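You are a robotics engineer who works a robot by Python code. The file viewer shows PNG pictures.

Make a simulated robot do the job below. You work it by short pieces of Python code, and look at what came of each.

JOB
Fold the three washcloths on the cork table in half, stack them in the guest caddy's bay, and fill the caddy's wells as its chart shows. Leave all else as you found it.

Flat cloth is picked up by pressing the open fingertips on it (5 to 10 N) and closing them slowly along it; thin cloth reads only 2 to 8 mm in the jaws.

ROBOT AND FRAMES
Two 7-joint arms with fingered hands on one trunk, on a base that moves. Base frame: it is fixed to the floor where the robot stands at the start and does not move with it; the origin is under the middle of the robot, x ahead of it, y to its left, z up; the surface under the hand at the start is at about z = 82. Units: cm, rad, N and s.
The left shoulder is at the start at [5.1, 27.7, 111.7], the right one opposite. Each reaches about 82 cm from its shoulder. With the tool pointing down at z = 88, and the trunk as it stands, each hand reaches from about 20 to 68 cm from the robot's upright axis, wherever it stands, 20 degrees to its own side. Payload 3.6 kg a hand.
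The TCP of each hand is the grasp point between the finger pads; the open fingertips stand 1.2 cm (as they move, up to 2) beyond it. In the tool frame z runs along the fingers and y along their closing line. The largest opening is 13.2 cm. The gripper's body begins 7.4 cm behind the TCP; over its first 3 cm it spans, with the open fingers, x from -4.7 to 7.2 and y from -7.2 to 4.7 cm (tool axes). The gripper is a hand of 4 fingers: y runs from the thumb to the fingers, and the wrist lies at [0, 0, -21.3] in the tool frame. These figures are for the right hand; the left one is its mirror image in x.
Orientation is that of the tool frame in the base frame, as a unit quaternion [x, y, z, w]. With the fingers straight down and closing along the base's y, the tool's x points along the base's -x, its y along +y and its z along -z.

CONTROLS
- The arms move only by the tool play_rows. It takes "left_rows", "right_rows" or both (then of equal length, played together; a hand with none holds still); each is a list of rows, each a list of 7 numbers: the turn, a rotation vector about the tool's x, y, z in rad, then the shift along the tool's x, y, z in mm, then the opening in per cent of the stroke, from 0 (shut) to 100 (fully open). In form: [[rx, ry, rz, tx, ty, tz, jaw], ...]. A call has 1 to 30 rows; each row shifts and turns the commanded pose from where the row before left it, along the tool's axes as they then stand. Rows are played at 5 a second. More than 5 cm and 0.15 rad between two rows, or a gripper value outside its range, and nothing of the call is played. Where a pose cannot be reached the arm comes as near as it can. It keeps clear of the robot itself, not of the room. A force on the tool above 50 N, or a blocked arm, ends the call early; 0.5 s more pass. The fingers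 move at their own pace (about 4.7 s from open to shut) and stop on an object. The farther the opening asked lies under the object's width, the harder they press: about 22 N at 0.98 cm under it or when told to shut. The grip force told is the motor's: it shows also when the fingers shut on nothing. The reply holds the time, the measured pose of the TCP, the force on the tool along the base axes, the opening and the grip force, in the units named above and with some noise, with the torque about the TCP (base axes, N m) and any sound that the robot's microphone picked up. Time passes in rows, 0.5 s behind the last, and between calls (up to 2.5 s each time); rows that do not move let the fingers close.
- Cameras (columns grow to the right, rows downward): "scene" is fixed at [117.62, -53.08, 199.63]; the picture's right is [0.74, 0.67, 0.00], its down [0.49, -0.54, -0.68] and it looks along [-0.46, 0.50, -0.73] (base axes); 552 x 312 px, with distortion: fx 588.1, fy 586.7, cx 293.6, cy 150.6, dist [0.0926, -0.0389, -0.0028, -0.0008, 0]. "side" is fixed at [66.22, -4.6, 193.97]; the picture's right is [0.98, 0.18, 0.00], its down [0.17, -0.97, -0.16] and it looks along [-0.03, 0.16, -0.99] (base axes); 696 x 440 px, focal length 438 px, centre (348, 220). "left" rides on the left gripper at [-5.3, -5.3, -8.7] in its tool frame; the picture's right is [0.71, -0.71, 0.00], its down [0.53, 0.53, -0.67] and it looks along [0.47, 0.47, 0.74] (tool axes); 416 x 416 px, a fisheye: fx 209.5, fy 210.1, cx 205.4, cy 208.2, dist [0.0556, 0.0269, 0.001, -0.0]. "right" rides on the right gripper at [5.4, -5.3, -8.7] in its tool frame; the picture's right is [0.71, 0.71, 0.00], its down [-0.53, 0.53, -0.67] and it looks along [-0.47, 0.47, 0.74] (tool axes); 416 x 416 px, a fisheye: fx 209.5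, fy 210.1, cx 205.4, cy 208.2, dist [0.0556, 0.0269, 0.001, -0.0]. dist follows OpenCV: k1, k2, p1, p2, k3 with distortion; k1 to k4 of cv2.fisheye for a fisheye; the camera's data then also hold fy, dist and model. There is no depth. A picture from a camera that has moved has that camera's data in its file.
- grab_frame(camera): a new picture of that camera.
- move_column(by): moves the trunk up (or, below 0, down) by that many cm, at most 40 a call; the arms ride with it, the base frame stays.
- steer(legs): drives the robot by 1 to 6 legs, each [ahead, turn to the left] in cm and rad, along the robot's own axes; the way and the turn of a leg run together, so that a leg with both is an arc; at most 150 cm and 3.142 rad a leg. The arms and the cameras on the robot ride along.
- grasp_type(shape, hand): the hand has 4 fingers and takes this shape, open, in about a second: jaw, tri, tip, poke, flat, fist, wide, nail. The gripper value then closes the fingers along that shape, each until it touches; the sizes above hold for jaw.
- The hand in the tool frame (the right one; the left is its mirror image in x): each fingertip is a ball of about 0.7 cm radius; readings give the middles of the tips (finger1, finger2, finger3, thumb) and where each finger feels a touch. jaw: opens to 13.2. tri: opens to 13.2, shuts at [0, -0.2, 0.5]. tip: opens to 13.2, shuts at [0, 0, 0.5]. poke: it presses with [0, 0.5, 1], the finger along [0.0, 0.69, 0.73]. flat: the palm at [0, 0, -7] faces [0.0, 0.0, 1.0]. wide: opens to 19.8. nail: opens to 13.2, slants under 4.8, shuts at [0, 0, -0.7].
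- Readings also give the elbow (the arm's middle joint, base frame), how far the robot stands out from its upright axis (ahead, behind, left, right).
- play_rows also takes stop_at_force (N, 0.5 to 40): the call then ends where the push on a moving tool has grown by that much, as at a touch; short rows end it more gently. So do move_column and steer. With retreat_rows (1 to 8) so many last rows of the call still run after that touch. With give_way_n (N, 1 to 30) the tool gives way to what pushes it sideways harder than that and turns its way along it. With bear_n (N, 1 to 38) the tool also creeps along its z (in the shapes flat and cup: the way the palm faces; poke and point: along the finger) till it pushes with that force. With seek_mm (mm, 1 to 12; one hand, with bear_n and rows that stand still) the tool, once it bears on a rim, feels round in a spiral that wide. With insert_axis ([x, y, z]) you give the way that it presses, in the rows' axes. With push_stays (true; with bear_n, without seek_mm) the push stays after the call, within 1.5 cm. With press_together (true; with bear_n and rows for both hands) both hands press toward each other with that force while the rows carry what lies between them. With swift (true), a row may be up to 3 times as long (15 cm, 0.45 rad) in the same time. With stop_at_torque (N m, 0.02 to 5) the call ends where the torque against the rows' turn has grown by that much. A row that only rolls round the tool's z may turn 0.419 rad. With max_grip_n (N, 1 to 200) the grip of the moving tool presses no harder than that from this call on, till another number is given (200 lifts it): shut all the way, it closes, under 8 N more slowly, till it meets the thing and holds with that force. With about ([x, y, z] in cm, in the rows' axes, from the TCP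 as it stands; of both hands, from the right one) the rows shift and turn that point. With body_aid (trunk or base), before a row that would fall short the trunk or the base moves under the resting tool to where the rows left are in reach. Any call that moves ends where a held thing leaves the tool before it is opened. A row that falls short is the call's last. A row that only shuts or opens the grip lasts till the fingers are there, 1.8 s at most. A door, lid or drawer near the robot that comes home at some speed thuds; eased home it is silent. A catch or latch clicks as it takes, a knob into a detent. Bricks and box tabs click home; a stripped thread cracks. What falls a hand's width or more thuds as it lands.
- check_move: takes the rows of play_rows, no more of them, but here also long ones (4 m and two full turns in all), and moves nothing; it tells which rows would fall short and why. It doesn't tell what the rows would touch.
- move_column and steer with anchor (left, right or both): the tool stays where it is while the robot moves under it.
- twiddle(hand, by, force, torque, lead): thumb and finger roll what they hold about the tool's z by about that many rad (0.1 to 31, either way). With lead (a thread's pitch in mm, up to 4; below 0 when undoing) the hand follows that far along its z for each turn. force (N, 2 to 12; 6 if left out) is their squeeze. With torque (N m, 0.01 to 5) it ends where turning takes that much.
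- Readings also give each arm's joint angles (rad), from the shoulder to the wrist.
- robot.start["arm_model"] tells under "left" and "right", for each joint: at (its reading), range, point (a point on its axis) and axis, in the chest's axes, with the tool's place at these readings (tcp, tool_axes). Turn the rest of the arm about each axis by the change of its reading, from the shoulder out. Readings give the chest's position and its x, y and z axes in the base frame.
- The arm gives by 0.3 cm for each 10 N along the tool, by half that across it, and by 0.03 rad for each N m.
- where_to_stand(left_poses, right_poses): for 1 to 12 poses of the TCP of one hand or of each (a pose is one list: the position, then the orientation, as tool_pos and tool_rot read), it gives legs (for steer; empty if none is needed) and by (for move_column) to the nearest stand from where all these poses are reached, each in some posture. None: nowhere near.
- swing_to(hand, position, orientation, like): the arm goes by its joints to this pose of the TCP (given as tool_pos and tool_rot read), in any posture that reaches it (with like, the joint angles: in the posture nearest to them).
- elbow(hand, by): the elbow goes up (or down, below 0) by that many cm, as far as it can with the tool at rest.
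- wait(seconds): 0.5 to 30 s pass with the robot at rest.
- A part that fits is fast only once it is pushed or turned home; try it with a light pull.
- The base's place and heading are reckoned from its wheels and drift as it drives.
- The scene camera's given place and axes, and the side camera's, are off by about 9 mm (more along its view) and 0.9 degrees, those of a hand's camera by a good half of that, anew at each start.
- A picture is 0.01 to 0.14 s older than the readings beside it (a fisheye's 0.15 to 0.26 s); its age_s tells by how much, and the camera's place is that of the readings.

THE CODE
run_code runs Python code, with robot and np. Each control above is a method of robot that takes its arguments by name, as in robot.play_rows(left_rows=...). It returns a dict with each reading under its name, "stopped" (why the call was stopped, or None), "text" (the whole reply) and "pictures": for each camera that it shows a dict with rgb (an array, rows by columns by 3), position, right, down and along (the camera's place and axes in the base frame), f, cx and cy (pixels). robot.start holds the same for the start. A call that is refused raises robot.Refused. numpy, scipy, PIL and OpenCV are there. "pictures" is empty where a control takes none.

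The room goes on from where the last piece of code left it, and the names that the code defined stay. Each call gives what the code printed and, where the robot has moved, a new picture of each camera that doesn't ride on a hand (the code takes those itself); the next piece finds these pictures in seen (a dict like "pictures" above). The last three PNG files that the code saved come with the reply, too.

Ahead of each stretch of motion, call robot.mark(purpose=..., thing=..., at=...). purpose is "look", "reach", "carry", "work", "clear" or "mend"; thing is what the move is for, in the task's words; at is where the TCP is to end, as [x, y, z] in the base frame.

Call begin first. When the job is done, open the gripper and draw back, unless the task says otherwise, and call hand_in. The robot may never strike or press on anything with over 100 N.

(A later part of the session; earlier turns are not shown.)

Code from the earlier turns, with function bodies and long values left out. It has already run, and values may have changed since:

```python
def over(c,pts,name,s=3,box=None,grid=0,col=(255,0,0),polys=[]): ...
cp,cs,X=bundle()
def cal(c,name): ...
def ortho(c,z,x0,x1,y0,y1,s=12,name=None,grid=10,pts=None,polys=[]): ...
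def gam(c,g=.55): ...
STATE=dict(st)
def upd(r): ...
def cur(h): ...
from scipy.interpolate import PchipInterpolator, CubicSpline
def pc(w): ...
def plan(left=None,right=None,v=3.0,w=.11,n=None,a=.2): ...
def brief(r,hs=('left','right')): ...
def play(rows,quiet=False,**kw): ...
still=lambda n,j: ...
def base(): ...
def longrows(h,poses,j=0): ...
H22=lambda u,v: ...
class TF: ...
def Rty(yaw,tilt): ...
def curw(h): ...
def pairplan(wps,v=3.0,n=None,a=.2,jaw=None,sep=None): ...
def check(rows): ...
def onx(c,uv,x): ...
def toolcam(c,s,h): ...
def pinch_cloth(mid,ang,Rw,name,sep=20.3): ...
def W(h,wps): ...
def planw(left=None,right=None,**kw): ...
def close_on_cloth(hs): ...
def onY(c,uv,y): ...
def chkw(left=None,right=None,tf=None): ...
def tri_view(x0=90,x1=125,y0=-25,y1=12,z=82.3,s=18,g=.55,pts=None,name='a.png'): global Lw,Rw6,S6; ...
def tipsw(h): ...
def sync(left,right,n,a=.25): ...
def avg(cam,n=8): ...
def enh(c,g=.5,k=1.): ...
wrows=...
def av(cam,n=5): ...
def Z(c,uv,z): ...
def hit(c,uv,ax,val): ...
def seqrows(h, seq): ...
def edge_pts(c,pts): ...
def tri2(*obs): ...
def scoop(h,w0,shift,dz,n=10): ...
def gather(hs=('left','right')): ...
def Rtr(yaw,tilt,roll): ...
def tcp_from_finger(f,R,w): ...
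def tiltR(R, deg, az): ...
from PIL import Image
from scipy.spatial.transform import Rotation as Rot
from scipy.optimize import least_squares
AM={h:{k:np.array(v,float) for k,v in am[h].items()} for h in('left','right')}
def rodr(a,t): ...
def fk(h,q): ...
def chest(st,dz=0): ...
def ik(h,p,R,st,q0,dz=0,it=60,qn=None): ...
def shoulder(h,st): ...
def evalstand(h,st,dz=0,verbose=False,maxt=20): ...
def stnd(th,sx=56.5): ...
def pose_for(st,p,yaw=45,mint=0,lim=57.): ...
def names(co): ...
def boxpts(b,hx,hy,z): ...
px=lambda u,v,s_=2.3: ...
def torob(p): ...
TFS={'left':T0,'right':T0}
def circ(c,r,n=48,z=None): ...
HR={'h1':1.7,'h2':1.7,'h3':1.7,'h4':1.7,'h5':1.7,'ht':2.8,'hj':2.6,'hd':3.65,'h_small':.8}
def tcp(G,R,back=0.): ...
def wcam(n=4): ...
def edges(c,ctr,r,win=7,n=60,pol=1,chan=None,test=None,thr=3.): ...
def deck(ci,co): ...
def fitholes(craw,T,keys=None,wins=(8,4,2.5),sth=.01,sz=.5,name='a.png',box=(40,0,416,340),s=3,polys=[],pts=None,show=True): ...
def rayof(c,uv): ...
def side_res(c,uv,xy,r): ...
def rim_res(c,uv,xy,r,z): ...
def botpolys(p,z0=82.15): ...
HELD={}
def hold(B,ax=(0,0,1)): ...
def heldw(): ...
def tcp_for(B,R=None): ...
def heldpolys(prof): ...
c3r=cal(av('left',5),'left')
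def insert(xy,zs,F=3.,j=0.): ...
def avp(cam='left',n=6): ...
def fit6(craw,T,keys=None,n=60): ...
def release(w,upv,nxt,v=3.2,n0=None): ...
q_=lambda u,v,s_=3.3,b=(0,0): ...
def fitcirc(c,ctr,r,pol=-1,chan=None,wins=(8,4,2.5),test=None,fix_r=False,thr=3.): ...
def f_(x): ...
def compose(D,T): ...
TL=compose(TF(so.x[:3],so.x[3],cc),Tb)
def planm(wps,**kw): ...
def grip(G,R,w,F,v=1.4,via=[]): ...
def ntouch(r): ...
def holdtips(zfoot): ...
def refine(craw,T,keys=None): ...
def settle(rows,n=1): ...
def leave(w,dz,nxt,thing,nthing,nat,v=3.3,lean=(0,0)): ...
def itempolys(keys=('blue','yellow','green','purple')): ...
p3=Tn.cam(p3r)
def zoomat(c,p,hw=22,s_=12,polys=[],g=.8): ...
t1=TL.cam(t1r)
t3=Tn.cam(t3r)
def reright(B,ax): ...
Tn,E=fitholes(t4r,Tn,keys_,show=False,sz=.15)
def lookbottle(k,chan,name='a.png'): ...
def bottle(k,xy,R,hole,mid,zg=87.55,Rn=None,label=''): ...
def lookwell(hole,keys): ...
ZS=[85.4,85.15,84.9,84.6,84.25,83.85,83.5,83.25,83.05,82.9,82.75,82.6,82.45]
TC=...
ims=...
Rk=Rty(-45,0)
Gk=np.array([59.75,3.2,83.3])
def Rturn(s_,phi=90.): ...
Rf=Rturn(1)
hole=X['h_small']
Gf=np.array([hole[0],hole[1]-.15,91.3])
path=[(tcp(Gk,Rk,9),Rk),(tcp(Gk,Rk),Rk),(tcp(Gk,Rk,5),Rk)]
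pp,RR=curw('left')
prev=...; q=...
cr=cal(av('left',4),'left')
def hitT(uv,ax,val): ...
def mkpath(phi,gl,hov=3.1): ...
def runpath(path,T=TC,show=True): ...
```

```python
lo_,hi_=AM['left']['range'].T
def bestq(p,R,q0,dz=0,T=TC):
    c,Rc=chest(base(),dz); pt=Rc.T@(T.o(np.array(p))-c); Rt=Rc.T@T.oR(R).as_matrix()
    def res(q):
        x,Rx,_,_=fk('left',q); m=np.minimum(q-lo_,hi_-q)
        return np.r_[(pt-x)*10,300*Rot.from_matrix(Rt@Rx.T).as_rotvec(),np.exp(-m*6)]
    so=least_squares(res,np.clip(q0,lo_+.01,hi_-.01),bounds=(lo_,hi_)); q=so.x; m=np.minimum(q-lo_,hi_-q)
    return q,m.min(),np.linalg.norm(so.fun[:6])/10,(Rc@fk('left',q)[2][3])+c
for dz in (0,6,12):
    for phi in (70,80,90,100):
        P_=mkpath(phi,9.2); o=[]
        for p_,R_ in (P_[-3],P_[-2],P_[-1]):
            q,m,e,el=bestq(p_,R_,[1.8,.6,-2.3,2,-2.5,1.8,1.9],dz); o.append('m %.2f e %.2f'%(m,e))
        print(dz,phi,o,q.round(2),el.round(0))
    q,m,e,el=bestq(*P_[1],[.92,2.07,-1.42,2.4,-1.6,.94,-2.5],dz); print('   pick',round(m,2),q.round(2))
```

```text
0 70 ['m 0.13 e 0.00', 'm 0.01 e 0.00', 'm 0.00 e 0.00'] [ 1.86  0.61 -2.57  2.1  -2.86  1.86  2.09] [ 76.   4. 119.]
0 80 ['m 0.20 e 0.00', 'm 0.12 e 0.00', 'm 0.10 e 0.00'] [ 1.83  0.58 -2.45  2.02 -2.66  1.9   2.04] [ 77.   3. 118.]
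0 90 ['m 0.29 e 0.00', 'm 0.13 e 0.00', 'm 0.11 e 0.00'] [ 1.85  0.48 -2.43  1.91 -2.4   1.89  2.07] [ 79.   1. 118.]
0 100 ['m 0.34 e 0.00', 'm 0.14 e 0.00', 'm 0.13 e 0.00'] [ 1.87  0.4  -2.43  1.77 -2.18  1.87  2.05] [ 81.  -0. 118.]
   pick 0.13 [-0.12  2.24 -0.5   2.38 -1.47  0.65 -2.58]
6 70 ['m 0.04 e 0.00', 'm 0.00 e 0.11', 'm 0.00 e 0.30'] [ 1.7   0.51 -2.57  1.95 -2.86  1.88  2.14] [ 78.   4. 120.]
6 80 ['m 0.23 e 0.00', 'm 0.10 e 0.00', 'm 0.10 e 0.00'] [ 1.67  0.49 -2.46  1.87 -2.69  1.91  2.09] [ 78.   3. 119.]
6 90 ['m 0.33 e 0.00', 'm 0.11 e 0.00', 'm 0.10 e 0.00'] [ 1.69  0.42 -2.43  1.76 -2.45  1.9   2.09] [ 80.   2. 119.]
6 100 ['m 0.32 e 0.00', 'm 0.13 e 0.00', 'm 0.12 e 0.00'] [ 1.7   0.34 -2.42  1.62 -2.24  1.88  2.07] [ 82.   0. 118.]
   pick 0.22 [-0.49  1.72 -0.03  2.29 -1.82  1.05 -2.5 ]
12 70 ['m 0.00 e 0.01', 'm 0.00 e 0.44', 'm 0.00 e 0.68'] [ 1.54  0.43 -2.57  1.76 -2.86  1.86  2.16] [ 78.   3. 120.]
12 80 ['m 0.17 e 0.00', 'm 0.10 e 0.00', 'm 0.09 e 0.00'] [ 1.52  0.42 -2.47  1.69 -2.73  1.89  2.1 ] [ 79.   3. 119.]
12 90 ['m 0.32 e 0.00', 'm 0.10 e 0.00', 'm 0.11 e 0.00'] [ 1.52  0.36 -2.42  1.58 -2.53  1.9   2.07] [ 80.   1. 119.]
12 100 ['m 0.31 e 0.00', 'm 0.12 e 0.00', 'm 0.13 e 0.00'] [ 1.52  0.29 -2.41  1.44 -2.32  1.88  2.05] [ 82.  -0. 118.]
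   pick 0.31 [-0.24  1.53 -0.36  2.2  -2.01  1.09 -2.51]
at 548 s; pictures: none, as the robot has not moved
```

```python
Gk=np.array([59.75,3.3,83.3])
r=leave(4.4,5.0,[(TC,(64,16,94.3),Rty(10,0),pc(4.4)),(TL,(60.3,6,91.5),Rty(-35,0),pc(4.3)),(TL,tcp(Gk,Rk,4.0),Rk,pc(4.3))],'green bottle','toothbrush',TL.o(tcp(Gk,Rk)),v=3.0)
TFS['left']=TL
```

```text
opened 4.3 None [0.1, -0.2, 0.3] None []
21 rows
['every row is in reach']
t 553.7 stopped: None
  left pos [59.34, 4.3, 87.95] rot [0.376, 0.927, 0.0, 0.002] F [0.0, -0.2, 0.3] w 4.3 gf 0.2 elb [36.01, -5.99, 123.42]
  + left joints allow a turn about the tool's z of [0.349, -5.585]
at 554 s; pictures: scene, side
```

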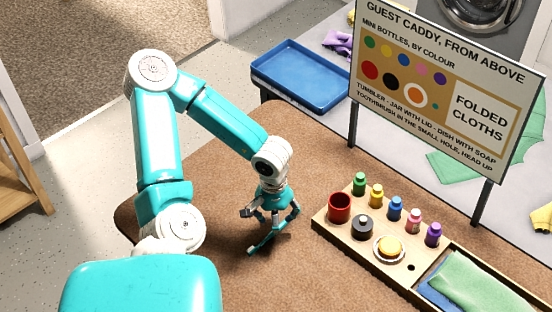

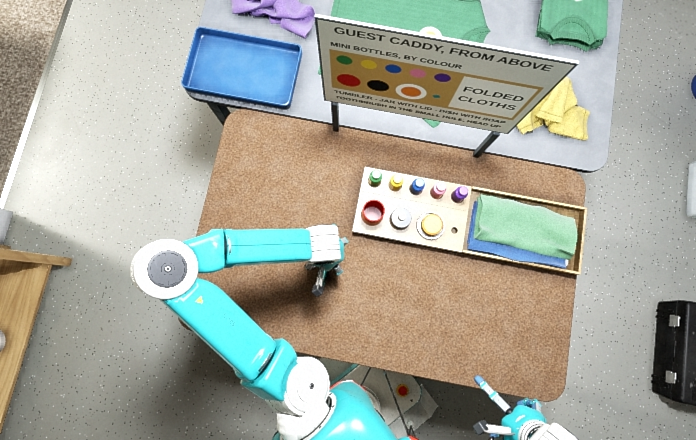

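```python
k1r=cal(av('left',8),'left'); k1=TL.cam(k1r)
a_=over(gam(k1,.9),tipsw('left'),None,2.6,(20,0,416,340),grid=20,polys=[circ(X[k],HR[k]) for k in HR])
b_=ortho(gam(k1,1.),82.9,55,64.5,-7.5,13.5,s=42,grid=1,pts=[curw('left')[0]])
H=max(a_.shape[0],b_.shape[0]); pad=lambda i:np.pad(i,((0,H-i.shape[0]),(0,0),(0,0)))
Image.fromarray(np.hstack([pad(a_),pad(b_)])).save('a.png')
print(curw('left')[0],STATE['left_joint angles'])
```

```text
[59.86  3.27 87.81] [1.033, 2.15, -1.365, 2.435, -1.473, 1.051, -2.642]
at 554 s; pictures: a.png
```

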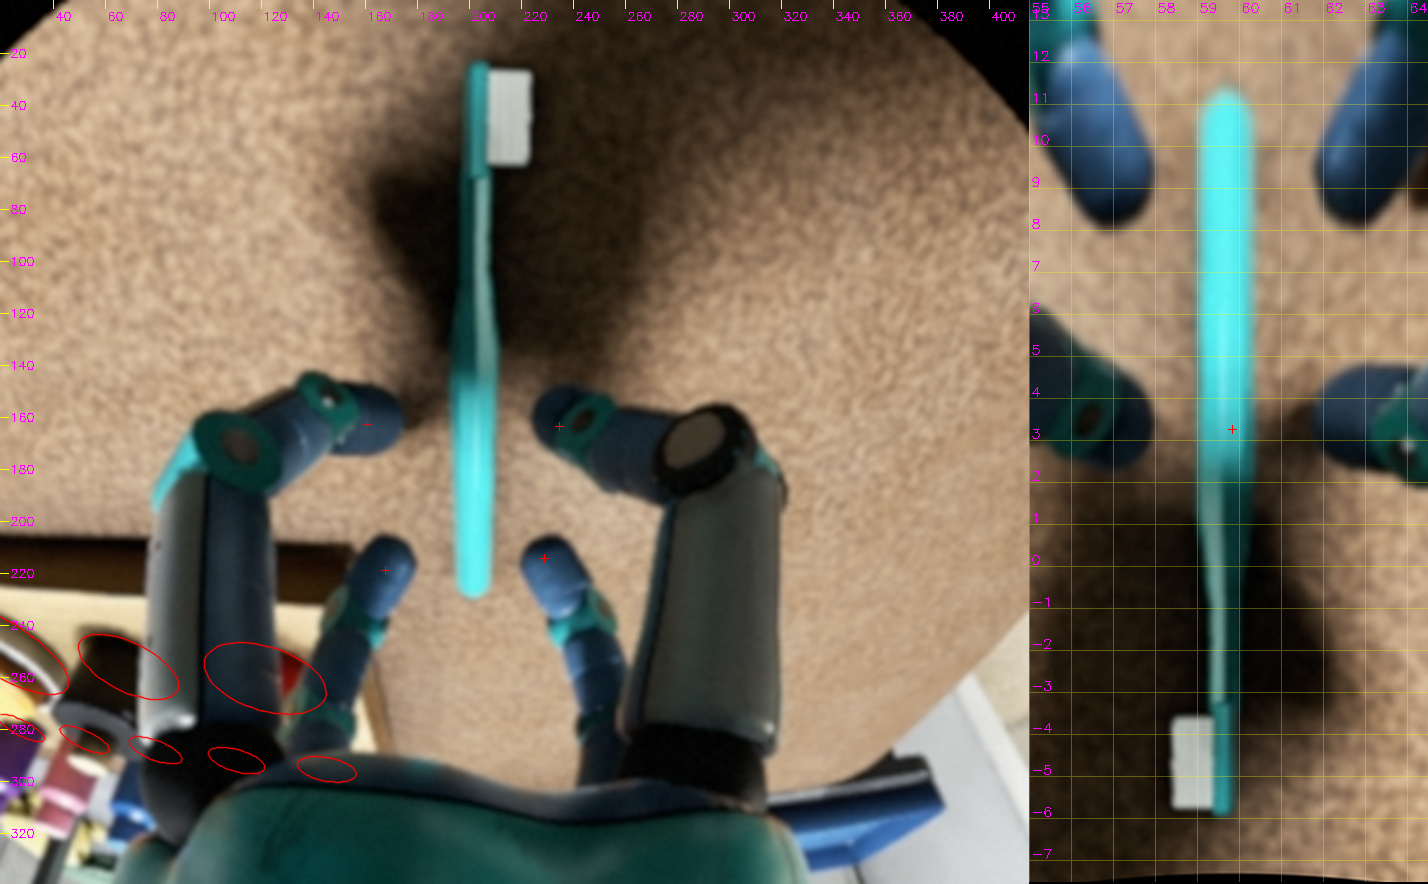

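```python
xy=np.array([59.68,2.95]); Rk=Rty(-45.3,0)
p,R=curw('left'); g0=p+.5*R.apply([0,0,1])
zs=[86.9,86.4,85.9,85.4,84.9,84.45,84.1,83.85,83.65,83.5,83.35,83.2,83.05,82.9,82.75]
seq=[]
for i,z in enumerate(zs):
    u=min(1,(i+1)/4); seq.append((tcp(np.r_[g0[:2]+(xy-g0[:2])*u,z],Rk),Rk,pc(3.7)))
r=play({'left_rows':seqrows('left',seq)},stop_at_force=2.5)
print(tipsw('left'))
if r['stopped'] and tipsw('left')[:,2].mean()<83.7:
    r=play({'left_rows':still(1,0.)},max_grip_n=8)
    print(r['left_fingertips'],tipsw('left'))
```

```text
t 557.0 stopped: None
  left pos [59.17, 3.94, 83.4] rot [0.383, 0.924, 0.001, -0.002] F [-0.2, -0.1, 0.3] w 3.67 gf 0.1 elb [37.0, -3.59, 121.89]
  + left joints allow a turn about the tool's z of [0.349, -5.411]
[[61.4   1.11 82.77]
 [61.48  4.63 82.72]
 [57.93  4.71 82.7 ]
 [57.91  1.16 82.69]]
at 557 s; pictures: scene, side
```

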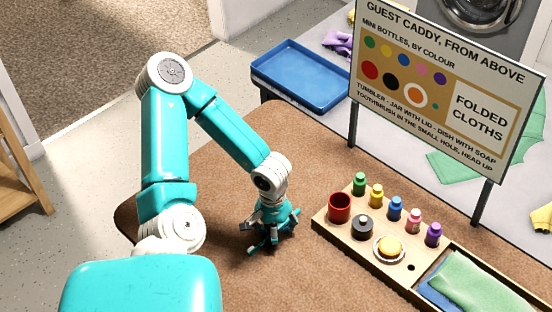

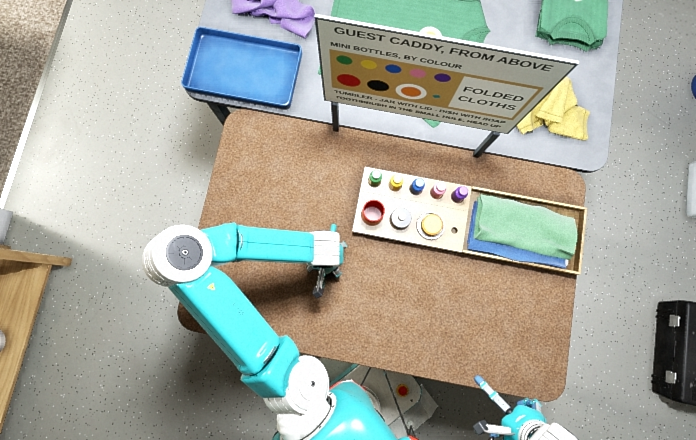

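```python
k2r=cal(av('left',8),'left'); k2=TL.cam(k2r)
zt=tipsw('left')[:,2].mean()
a_=over(gam(k2,.8),tipsw('left'),None,3,(90,0,320,300),grid=20)
b_=ortho(gam(k2,1.),zt-.2,55,64.5,-7.5,13.5,s=42,grid=1,pts=[curw('left')[0]])
H=max(a_.shape[0],b_.shape[0])
Image.fromarray(np.hstack([pad(a_),pad(b_)])).save('a.png')
print(curw('left')[0],zt)
```

```text
[59.68  2.91 83.26] 82.72366421553168
at 557 s; pictures: a.png
```

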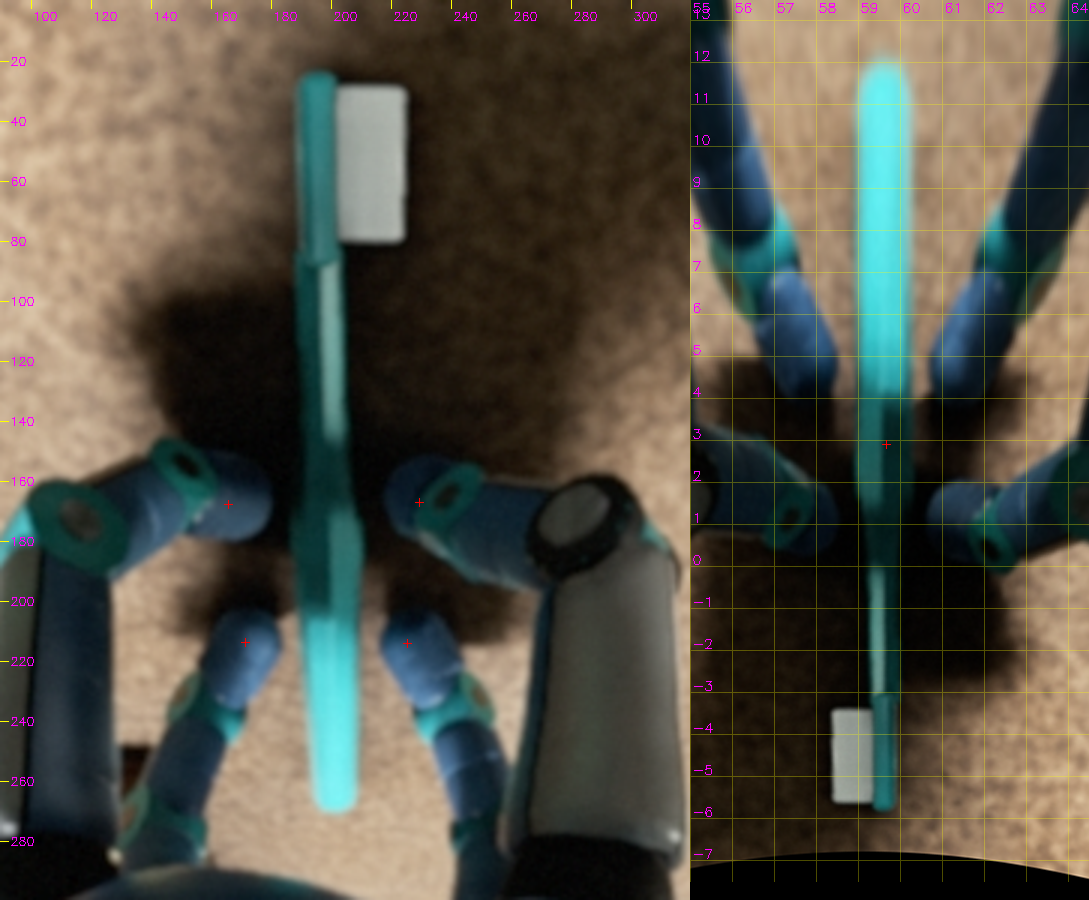

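```python
print(tri2((k1,q_(531,70,2.6,(20,0))),(k2,q_(407,86,3,(90,0)))),tri2((k1,q_(530,166,2.6,(20,0))),(k2,q_(405,242,3,(90,0)))),tri2((k1,q_(474,597,2.6,(20,0))),(k2,q_(334,811,3,(90,0)))))
r=play({'left_rows':wrows('left',[-.03,.15,-.12],1,pc(3.7))+wrows('left',[0,0,-.9],9,pc(3.7))},stop_at_force=2.0)
print(tipsw('left'))
if r['stopped']:
    r=play({'left_rows':still(1,0.)},max_grip_n=8)
    print(r['left_fingertips'],tipsw('left'))
```

```text
(array([58.95, -5.12, 89.34]), [0.06, 0.06]) (array([58.49, -3.63, 84.3 ]), [0.02, 0.02]) (array([59.66, 11.26, 82.95]), [0.02, 0.02])
t 558.1 stopped: stopped in row 3 (left hand): the force on the tool changed by as much as was asked; the commanded pose now lies on the row's line, as far along as the tool got
  left pos [59.18, 4.11, 83.28] rot [0.383, 0.924, 0.001, -0.002] F [-0.2, -0.3, 0.9] w 3.71 gf 0.0 elb [37.11, -3.51, 121.8]
  + left joints allow a turn about the tool's z of [0.349, -5.411]
  + stopped in row 3 (left hand) the force on the tool changed by as much as was asked; the commanded pose now lies on the row's line, as far along as the tool got
[[61.41  1.28 82.65]
 [61.5   4.8  82.6 ]
 [57.94  4.88 82.58]
 [57.93  1.33 82.57]]
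t 559.6 stopped: None
  left pos [59.13, 4.08, 83.26] rot [0.383, 0.924, 0.001, -0.002] F [0.0, -0.3, 0.5] w 2.06 gf 8.1 elb [37.02, -3.49, 121.79]
  + left_mean force [-0.52, -0.77, 1.61]
  + left_touch [[-1.35, -0.37, 0.52], [0.24, 1.31, 0.4], [1.29, 0.33, 0.46], [-0.37, -1.19, 0.51]]
  + right_mean force [-0.02, -0.23, 0.28]
  + left joints allow a turn about the tool's z of [0.349, -5.411]
[[-1.63, 0.01, 0.46], [-0.02, 1.61, 0.35], [1.43, -0.01, 0.41], [0.04, -1.51, 0.53]] [[60.79  1.9  82.66]
 [60.8   4.17 82.77]
 [58.63  4.07 82.72]
 [58.54  2.02 82.59]]
at 560 s; pictures: scene, side
```

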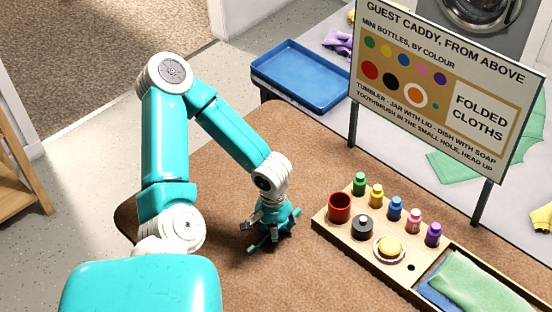

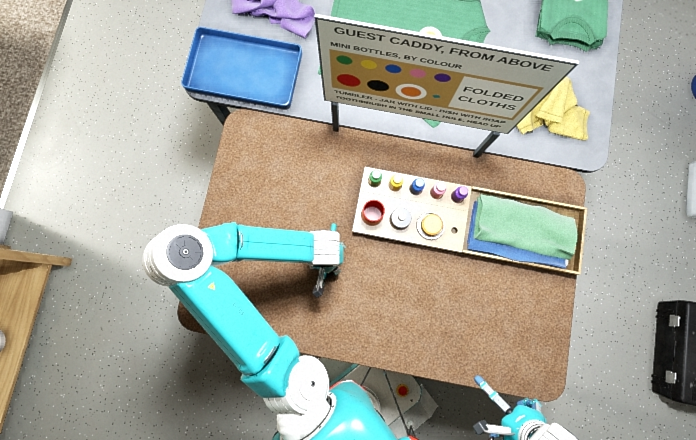

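```python
k3r=cal(av('left',8),'left'); k3=TL.cam(k3r)
p,R=curw('left'); tc_=tipsw('left').mean(0)
B0=np.array([59.67,11.3,82.5]); hold(B0,[0,-1,0]); print(HELD['B'],HELD['ax'])
BRP=[(.64,0),(.64,2),(.66,9.4)]
def heldpolys(prof):
    B,ax=heldw(); u=np.cross(ax,[1,0,0]); u/=np.linalg.norm(u); v=np.cross(ax,u); a=np.linspace(0,2*np.pi,48,endpoint=False)
    return [B+h*ax+r*(np.cos(a)[:,None]*u+np.sin(a)[:,None]*v) for r,h in prof]
im=np.hstack([over(gam(k3,.8),None,None,3.3,(140,10,260,300),grid=20,polys=heldpolys(BRP)),over(gam(k3,.8),None,None,9.57,(160,190,240,290),grid=10,polys=heldpolys(BRP))][:2] if False else [over(gam(k3,.8),None,None,3,(140,0,260,300),grid=20,polys=heldpolys(BRP)),over(gam(k3,.8),None,None,9,(160,190,240,290),grid=10,polys=heldpolys(BRP))]); Image.fromarray(im).save('a.png')
Rk=R; phi=90.
RT=lambda a,b:Rot.from_euler('z',np.radians((phi+90)*a))*Rot.from_euler('x',-np.radians(89*b))*Rty(-45.3,0)
Rf=RT(1,1); Pf=tcp_for([hole[0],hole[1],86.3],Rf); print(Pf,Rf.apply(HELD['ax']))
KP=np.array([[0,0,*p],[.0,0,p[0]+.2,p[1]+.2,86.5],[.12,0,63,4.3,91],[.35,.03,73,5,94.5],[.6,.15,82,6.3,96.5],[.84,.45,88.3,9,98],[.96,.78,90,12.3,97.6],[1,1,*Pf]])
d=[max(np.linalg.norm(KP[i+1,2:]-KP[i,2:])/2.2,(RT(*KP[i+1,:2])*RT(*KP[i,:2]).inv()).magnitude()/.125) for i in range(len(KP)-1)]; t_=np.r_[0,np.cumsum(d)]; fp=PchipInterpolator(t_/t_[-1],KP)
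wps=[]
for s_ in np.linspace(0,1,25)[1:]:
    k_=fp(s_); w_=min(1,s_*2); pt=TL.o(k_[2:])*(1-w_)+TC.o(k_[2:])*w_; wps.append((pt,TC.oR(RT(*k_[:2])),0))
rowsT=settle(plan(left=wps,v=2.2,w=.125,a=.15),2); print(len(rowsT['left_rows']))
print([l for l in robot.check_move(left_rows=longrows('left',[(a,b) for a,b,_ in wps]+[(wps[-1][0]-[0,0,4.2],wps[-1][1])],0))['text'].split('\n') if 'fingertips' not in l])
```

```text
[5.86 5.8  0.65] [-0.71 -0.7  -0.  ]
[90.29 14.53 94.56] [-0.    0.01  1.  ]
40
['every row is in reach']
at 560 s; pictures: scene, side, a.png
```

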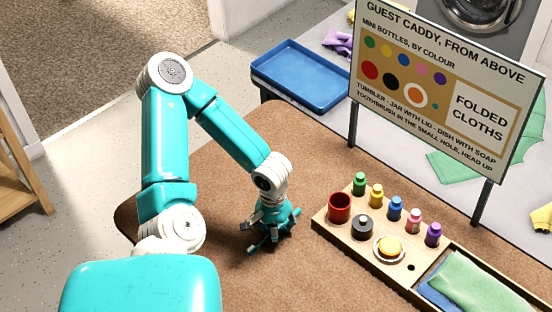

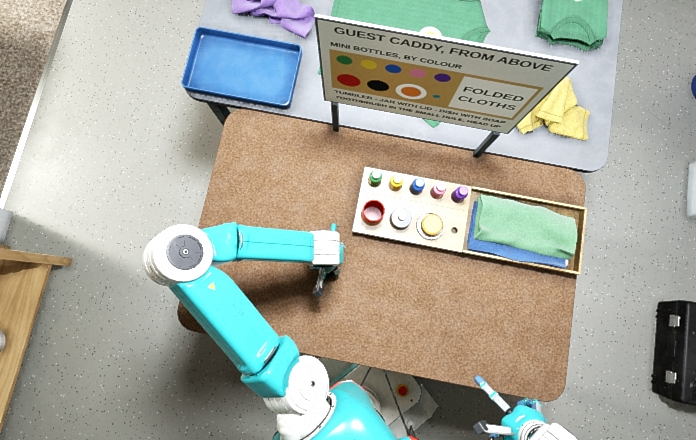

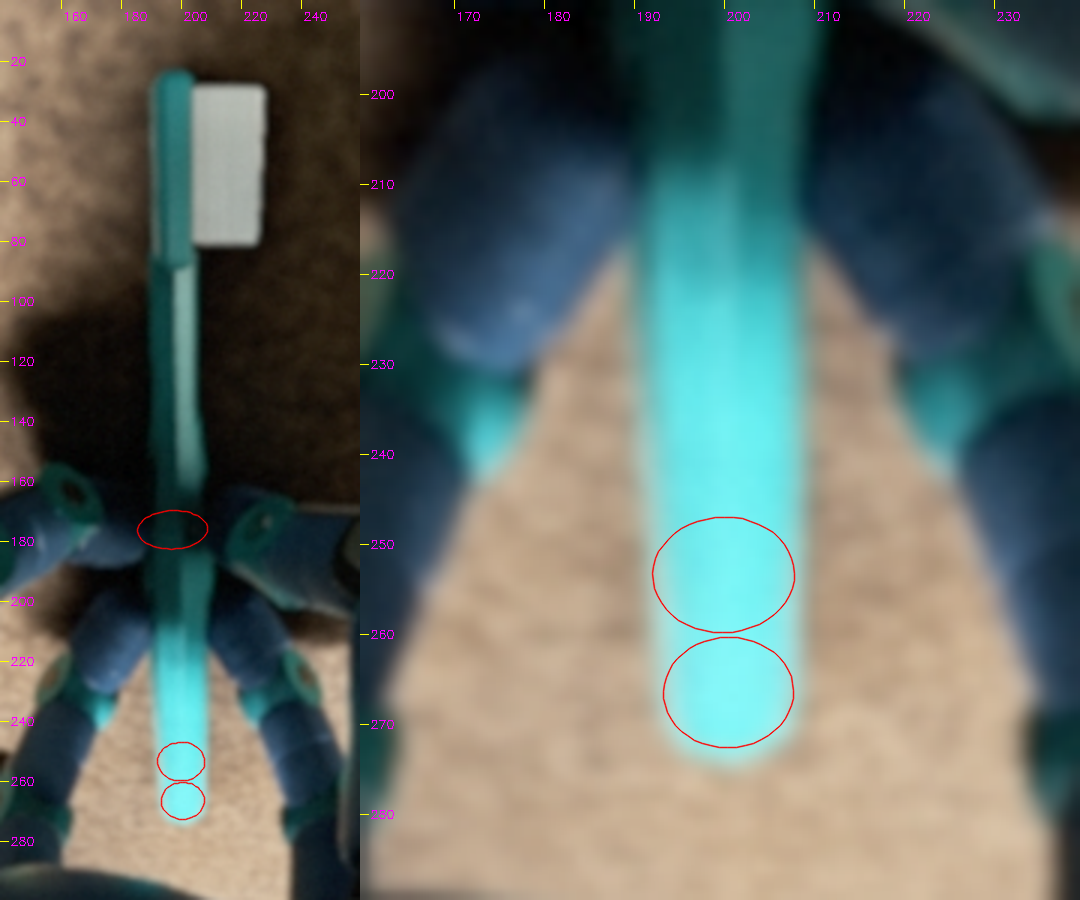

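```python
rowsT=plan(left=wps,v=3.2,w=.14,a=.08,n=30); A_=np.array(rowsT['left_rows']); print(len(A_),np.linalg.norm(A_[:,:3],axis=1).round(2),np.linalg.norm(A_[:,3:6],axis=1).round(0))
if len(A_)>30:
    rowsT=settle(plan(left=wps,v=2.4,w=.125,a=.15),2)
if check(rowsT):
    robot.mark(purpose='carry',thing='toothbrush, head up, to the small hole',at=[float(x) for x in TC.o(Pf-[0,0,3.5])])
    r=play(rowsT); TFS['left']=TC; HELD['R']=Rf
    print(r['left_joint angles'],curw('left')[0],(curw('left')[1]*Rf.inv()).as_rotvec(),r['text'][-300:])
```

```text
30 [0.   0.   0.1  0.14 0.14 0.14 0.14 0.14 0.14 0.14 0.14 0.14 0.14 0.14 0.14 0.14 0.14 0.14 0.14 0.14 0.14 0.14 0.14 0.14 0.14 0.14 0.14 0.14 0.09 0.03] [ 7. 20. 30. 18. 17. 19. 21. 22. 22. 20. 18. 17. 17. 16. 15. 14. 13. 13. 12. 11. 10.  9.  8.  8.  9.  9. 10. 15. 11.  4.]
['every row is in reach']
t 566.1 stopped: None
  left pos [89.3, 15.98, 94.66] rot [0.661, -0.272, -0.269, -0.646] F [0.2, -0.6, -0.4] w 2.1 gf 7.9 elb [74.8, 5.01, 117.99]
  + left_touch [[-1.26, -0.33, 0.49], [0.28, 1.33, 0.44], [1.19, 0.3, 0.47], [-0.34, -1.17, 0.45]]
  + left joints allow a turn about the tool's z of [5.061, -1.047]
[1.791, 0.681, -2.224, 1.995, -2.576, 2.011, 1.848] [90.3  14.59 94.64] [-0.   -0.01  0.  ] turn about the tool's z of: [5.061, -1.047]
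trunk travel left (down, up): [-37.5, 30.0]
robot x, y, heading: [77.0, -44.51, 0.828]
stands out: [55.0, 26.0, 42.0, 38.0]
chest position: [77.92, -43.6, 109.78]
chest axes: [[0.6734, 0.7376, -0.0502], [-0.7385, 0.6743, -0.0001], [0.0338, 0.0371, 0.9987]]
at 566 s; pictures: scene, side
```

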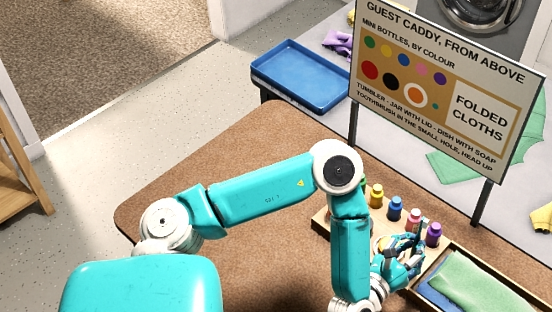

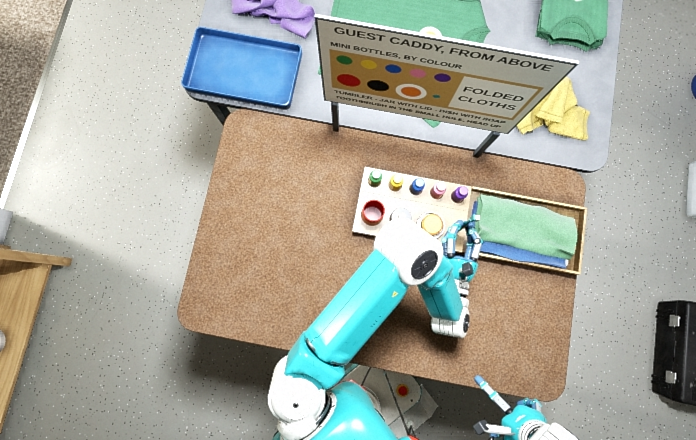

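```python
r=upd(robot.wait(seconds=.5)); brief(r,['left']); print(r['left_joint angles'])
k4r=cal(av('left',8),'left'); k4=TC.cam(k4r)
print(heldw())
im=np.hstack([over(gam(k4,.8),None,None,2.8125,(20,0,400,320),grid=20,polys=heldpolys(BRP)+[circ(X[k],HR[k]) for k in HR]),over(gam(k4,.7),None,None,9,(160,210,240,310),grid=10,polys=heldpolys(BRP)+[circ(hole,.83)])]); Image.fromarray(im).save('a.png')
C25=cal(av('scene',8),'scene'); S25=cal(av('side',8),'side')
Image.fromarray(np.hstack([zoomat(c_,[90.3,15,90],hw=44,s_=10,g=.8,polys=heldpolys(BRP)+[circ(hole,.83)]) for c_ in(C25,S25)])).save('b.png')
```

```text
t 566.6 stopped: None
  left pos [89.32, 16.0, 94.65] rot [0.661, -0.273, -0.269, -0.645] F [0.1, -0.4, -0.3] w 2.06 gf 8.6 elb [74.7, 5.12, 118.0]
  + left_mean force [0.15, -0.47, -0.33]
  + left_touch [[-1.26, -0.25, 0.52], [0.22, 1.26, 0.44], [1.21, 0.3, 0.4], [-0.3, -1.21, 0.52]]
  + right_mean force [0.41, -0.18, 0.18]
[1.791, 0.682, -2.22, 1.993, -2.576, 2.007, 1.845]
(array([90.34, 15.07, 86.37]), array([-0.01,  0.02,  1.  ]))
at 567 s; pictures: scene, side, a.png, b.png
```

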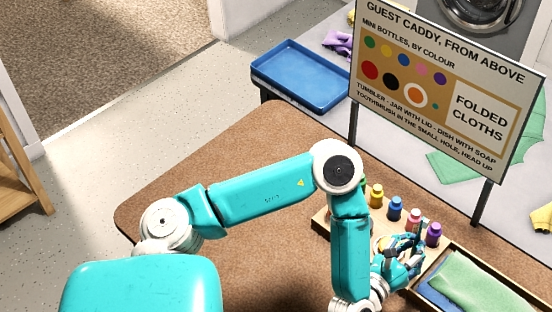

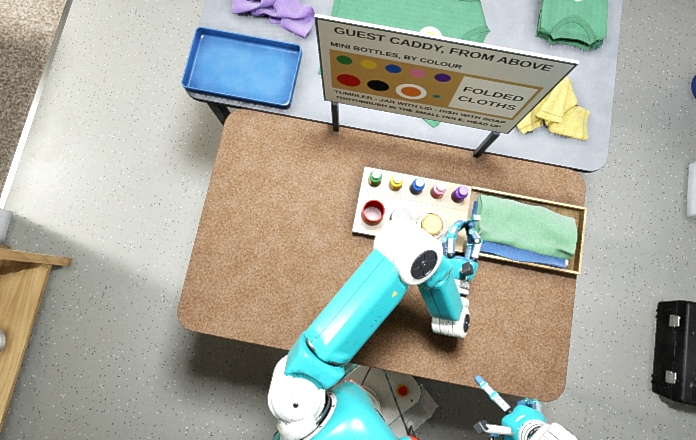

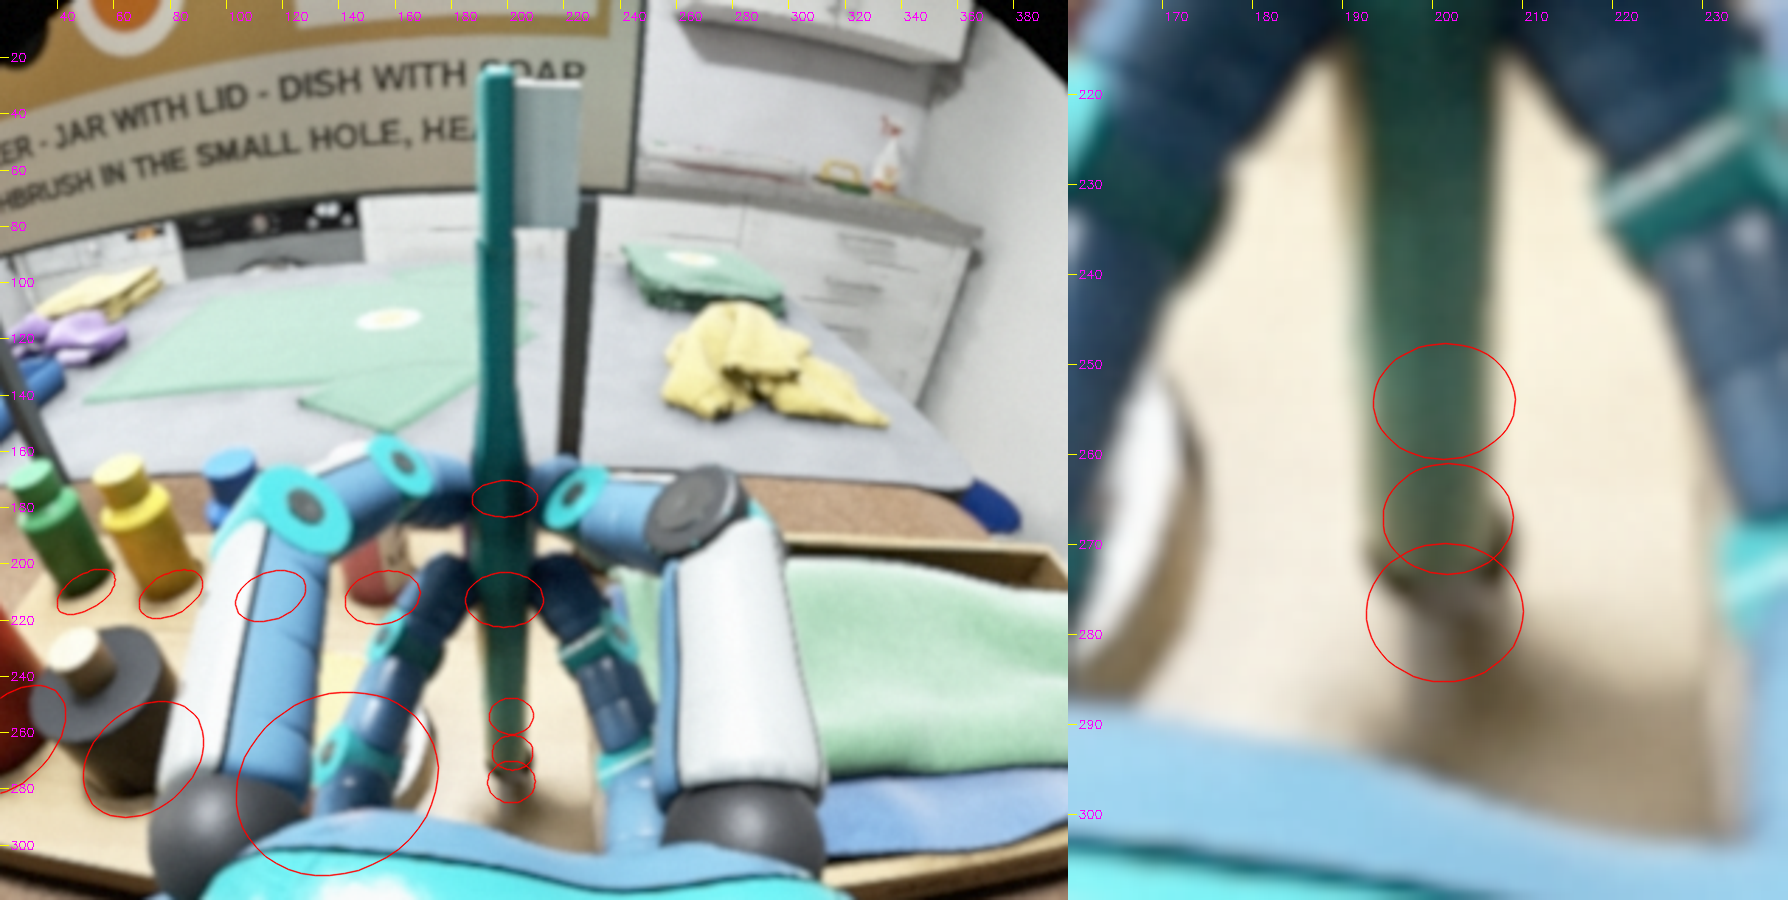

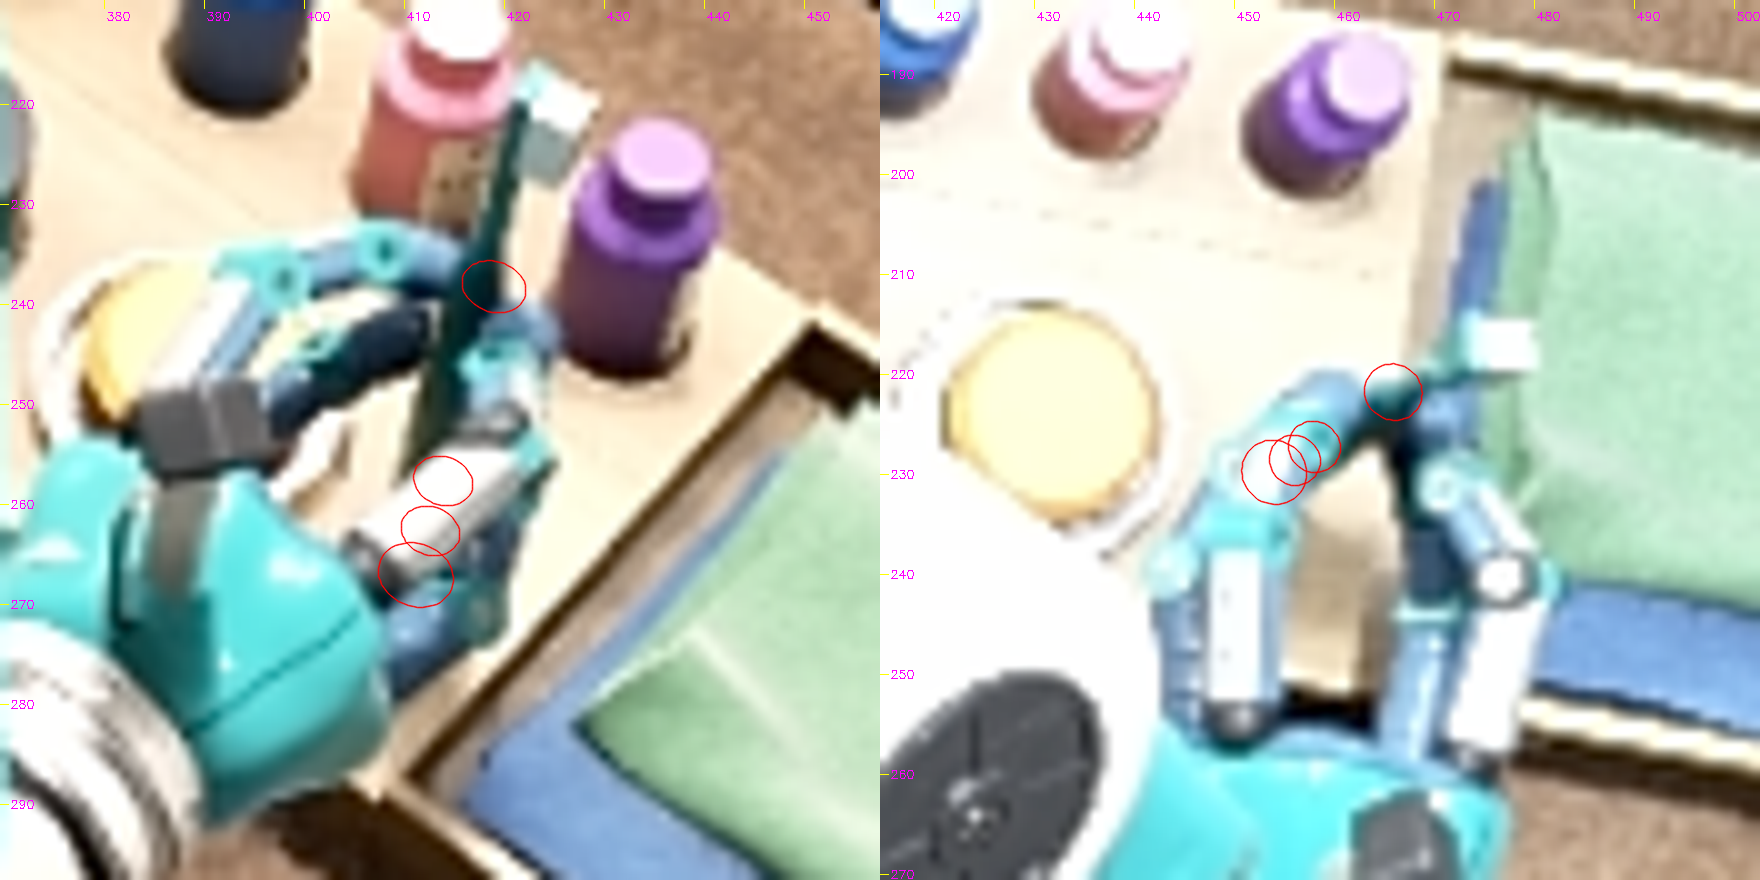

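```python
k4r=cal(av('left',16),'left'); k4=TC.cam(k4r)
over(gam(k4,.9),None,'a.png',8,(10,150,190,300),grid=10)
over(gam(k4,.8),None,'b.png',14,(180,250,225,295),grid=5)
over(gam(k4,.8),None,'c.png',5,(200,160,416,340),grid=10)
```

```text
at 567 s; pictures: a.png, b.png, c.png
```

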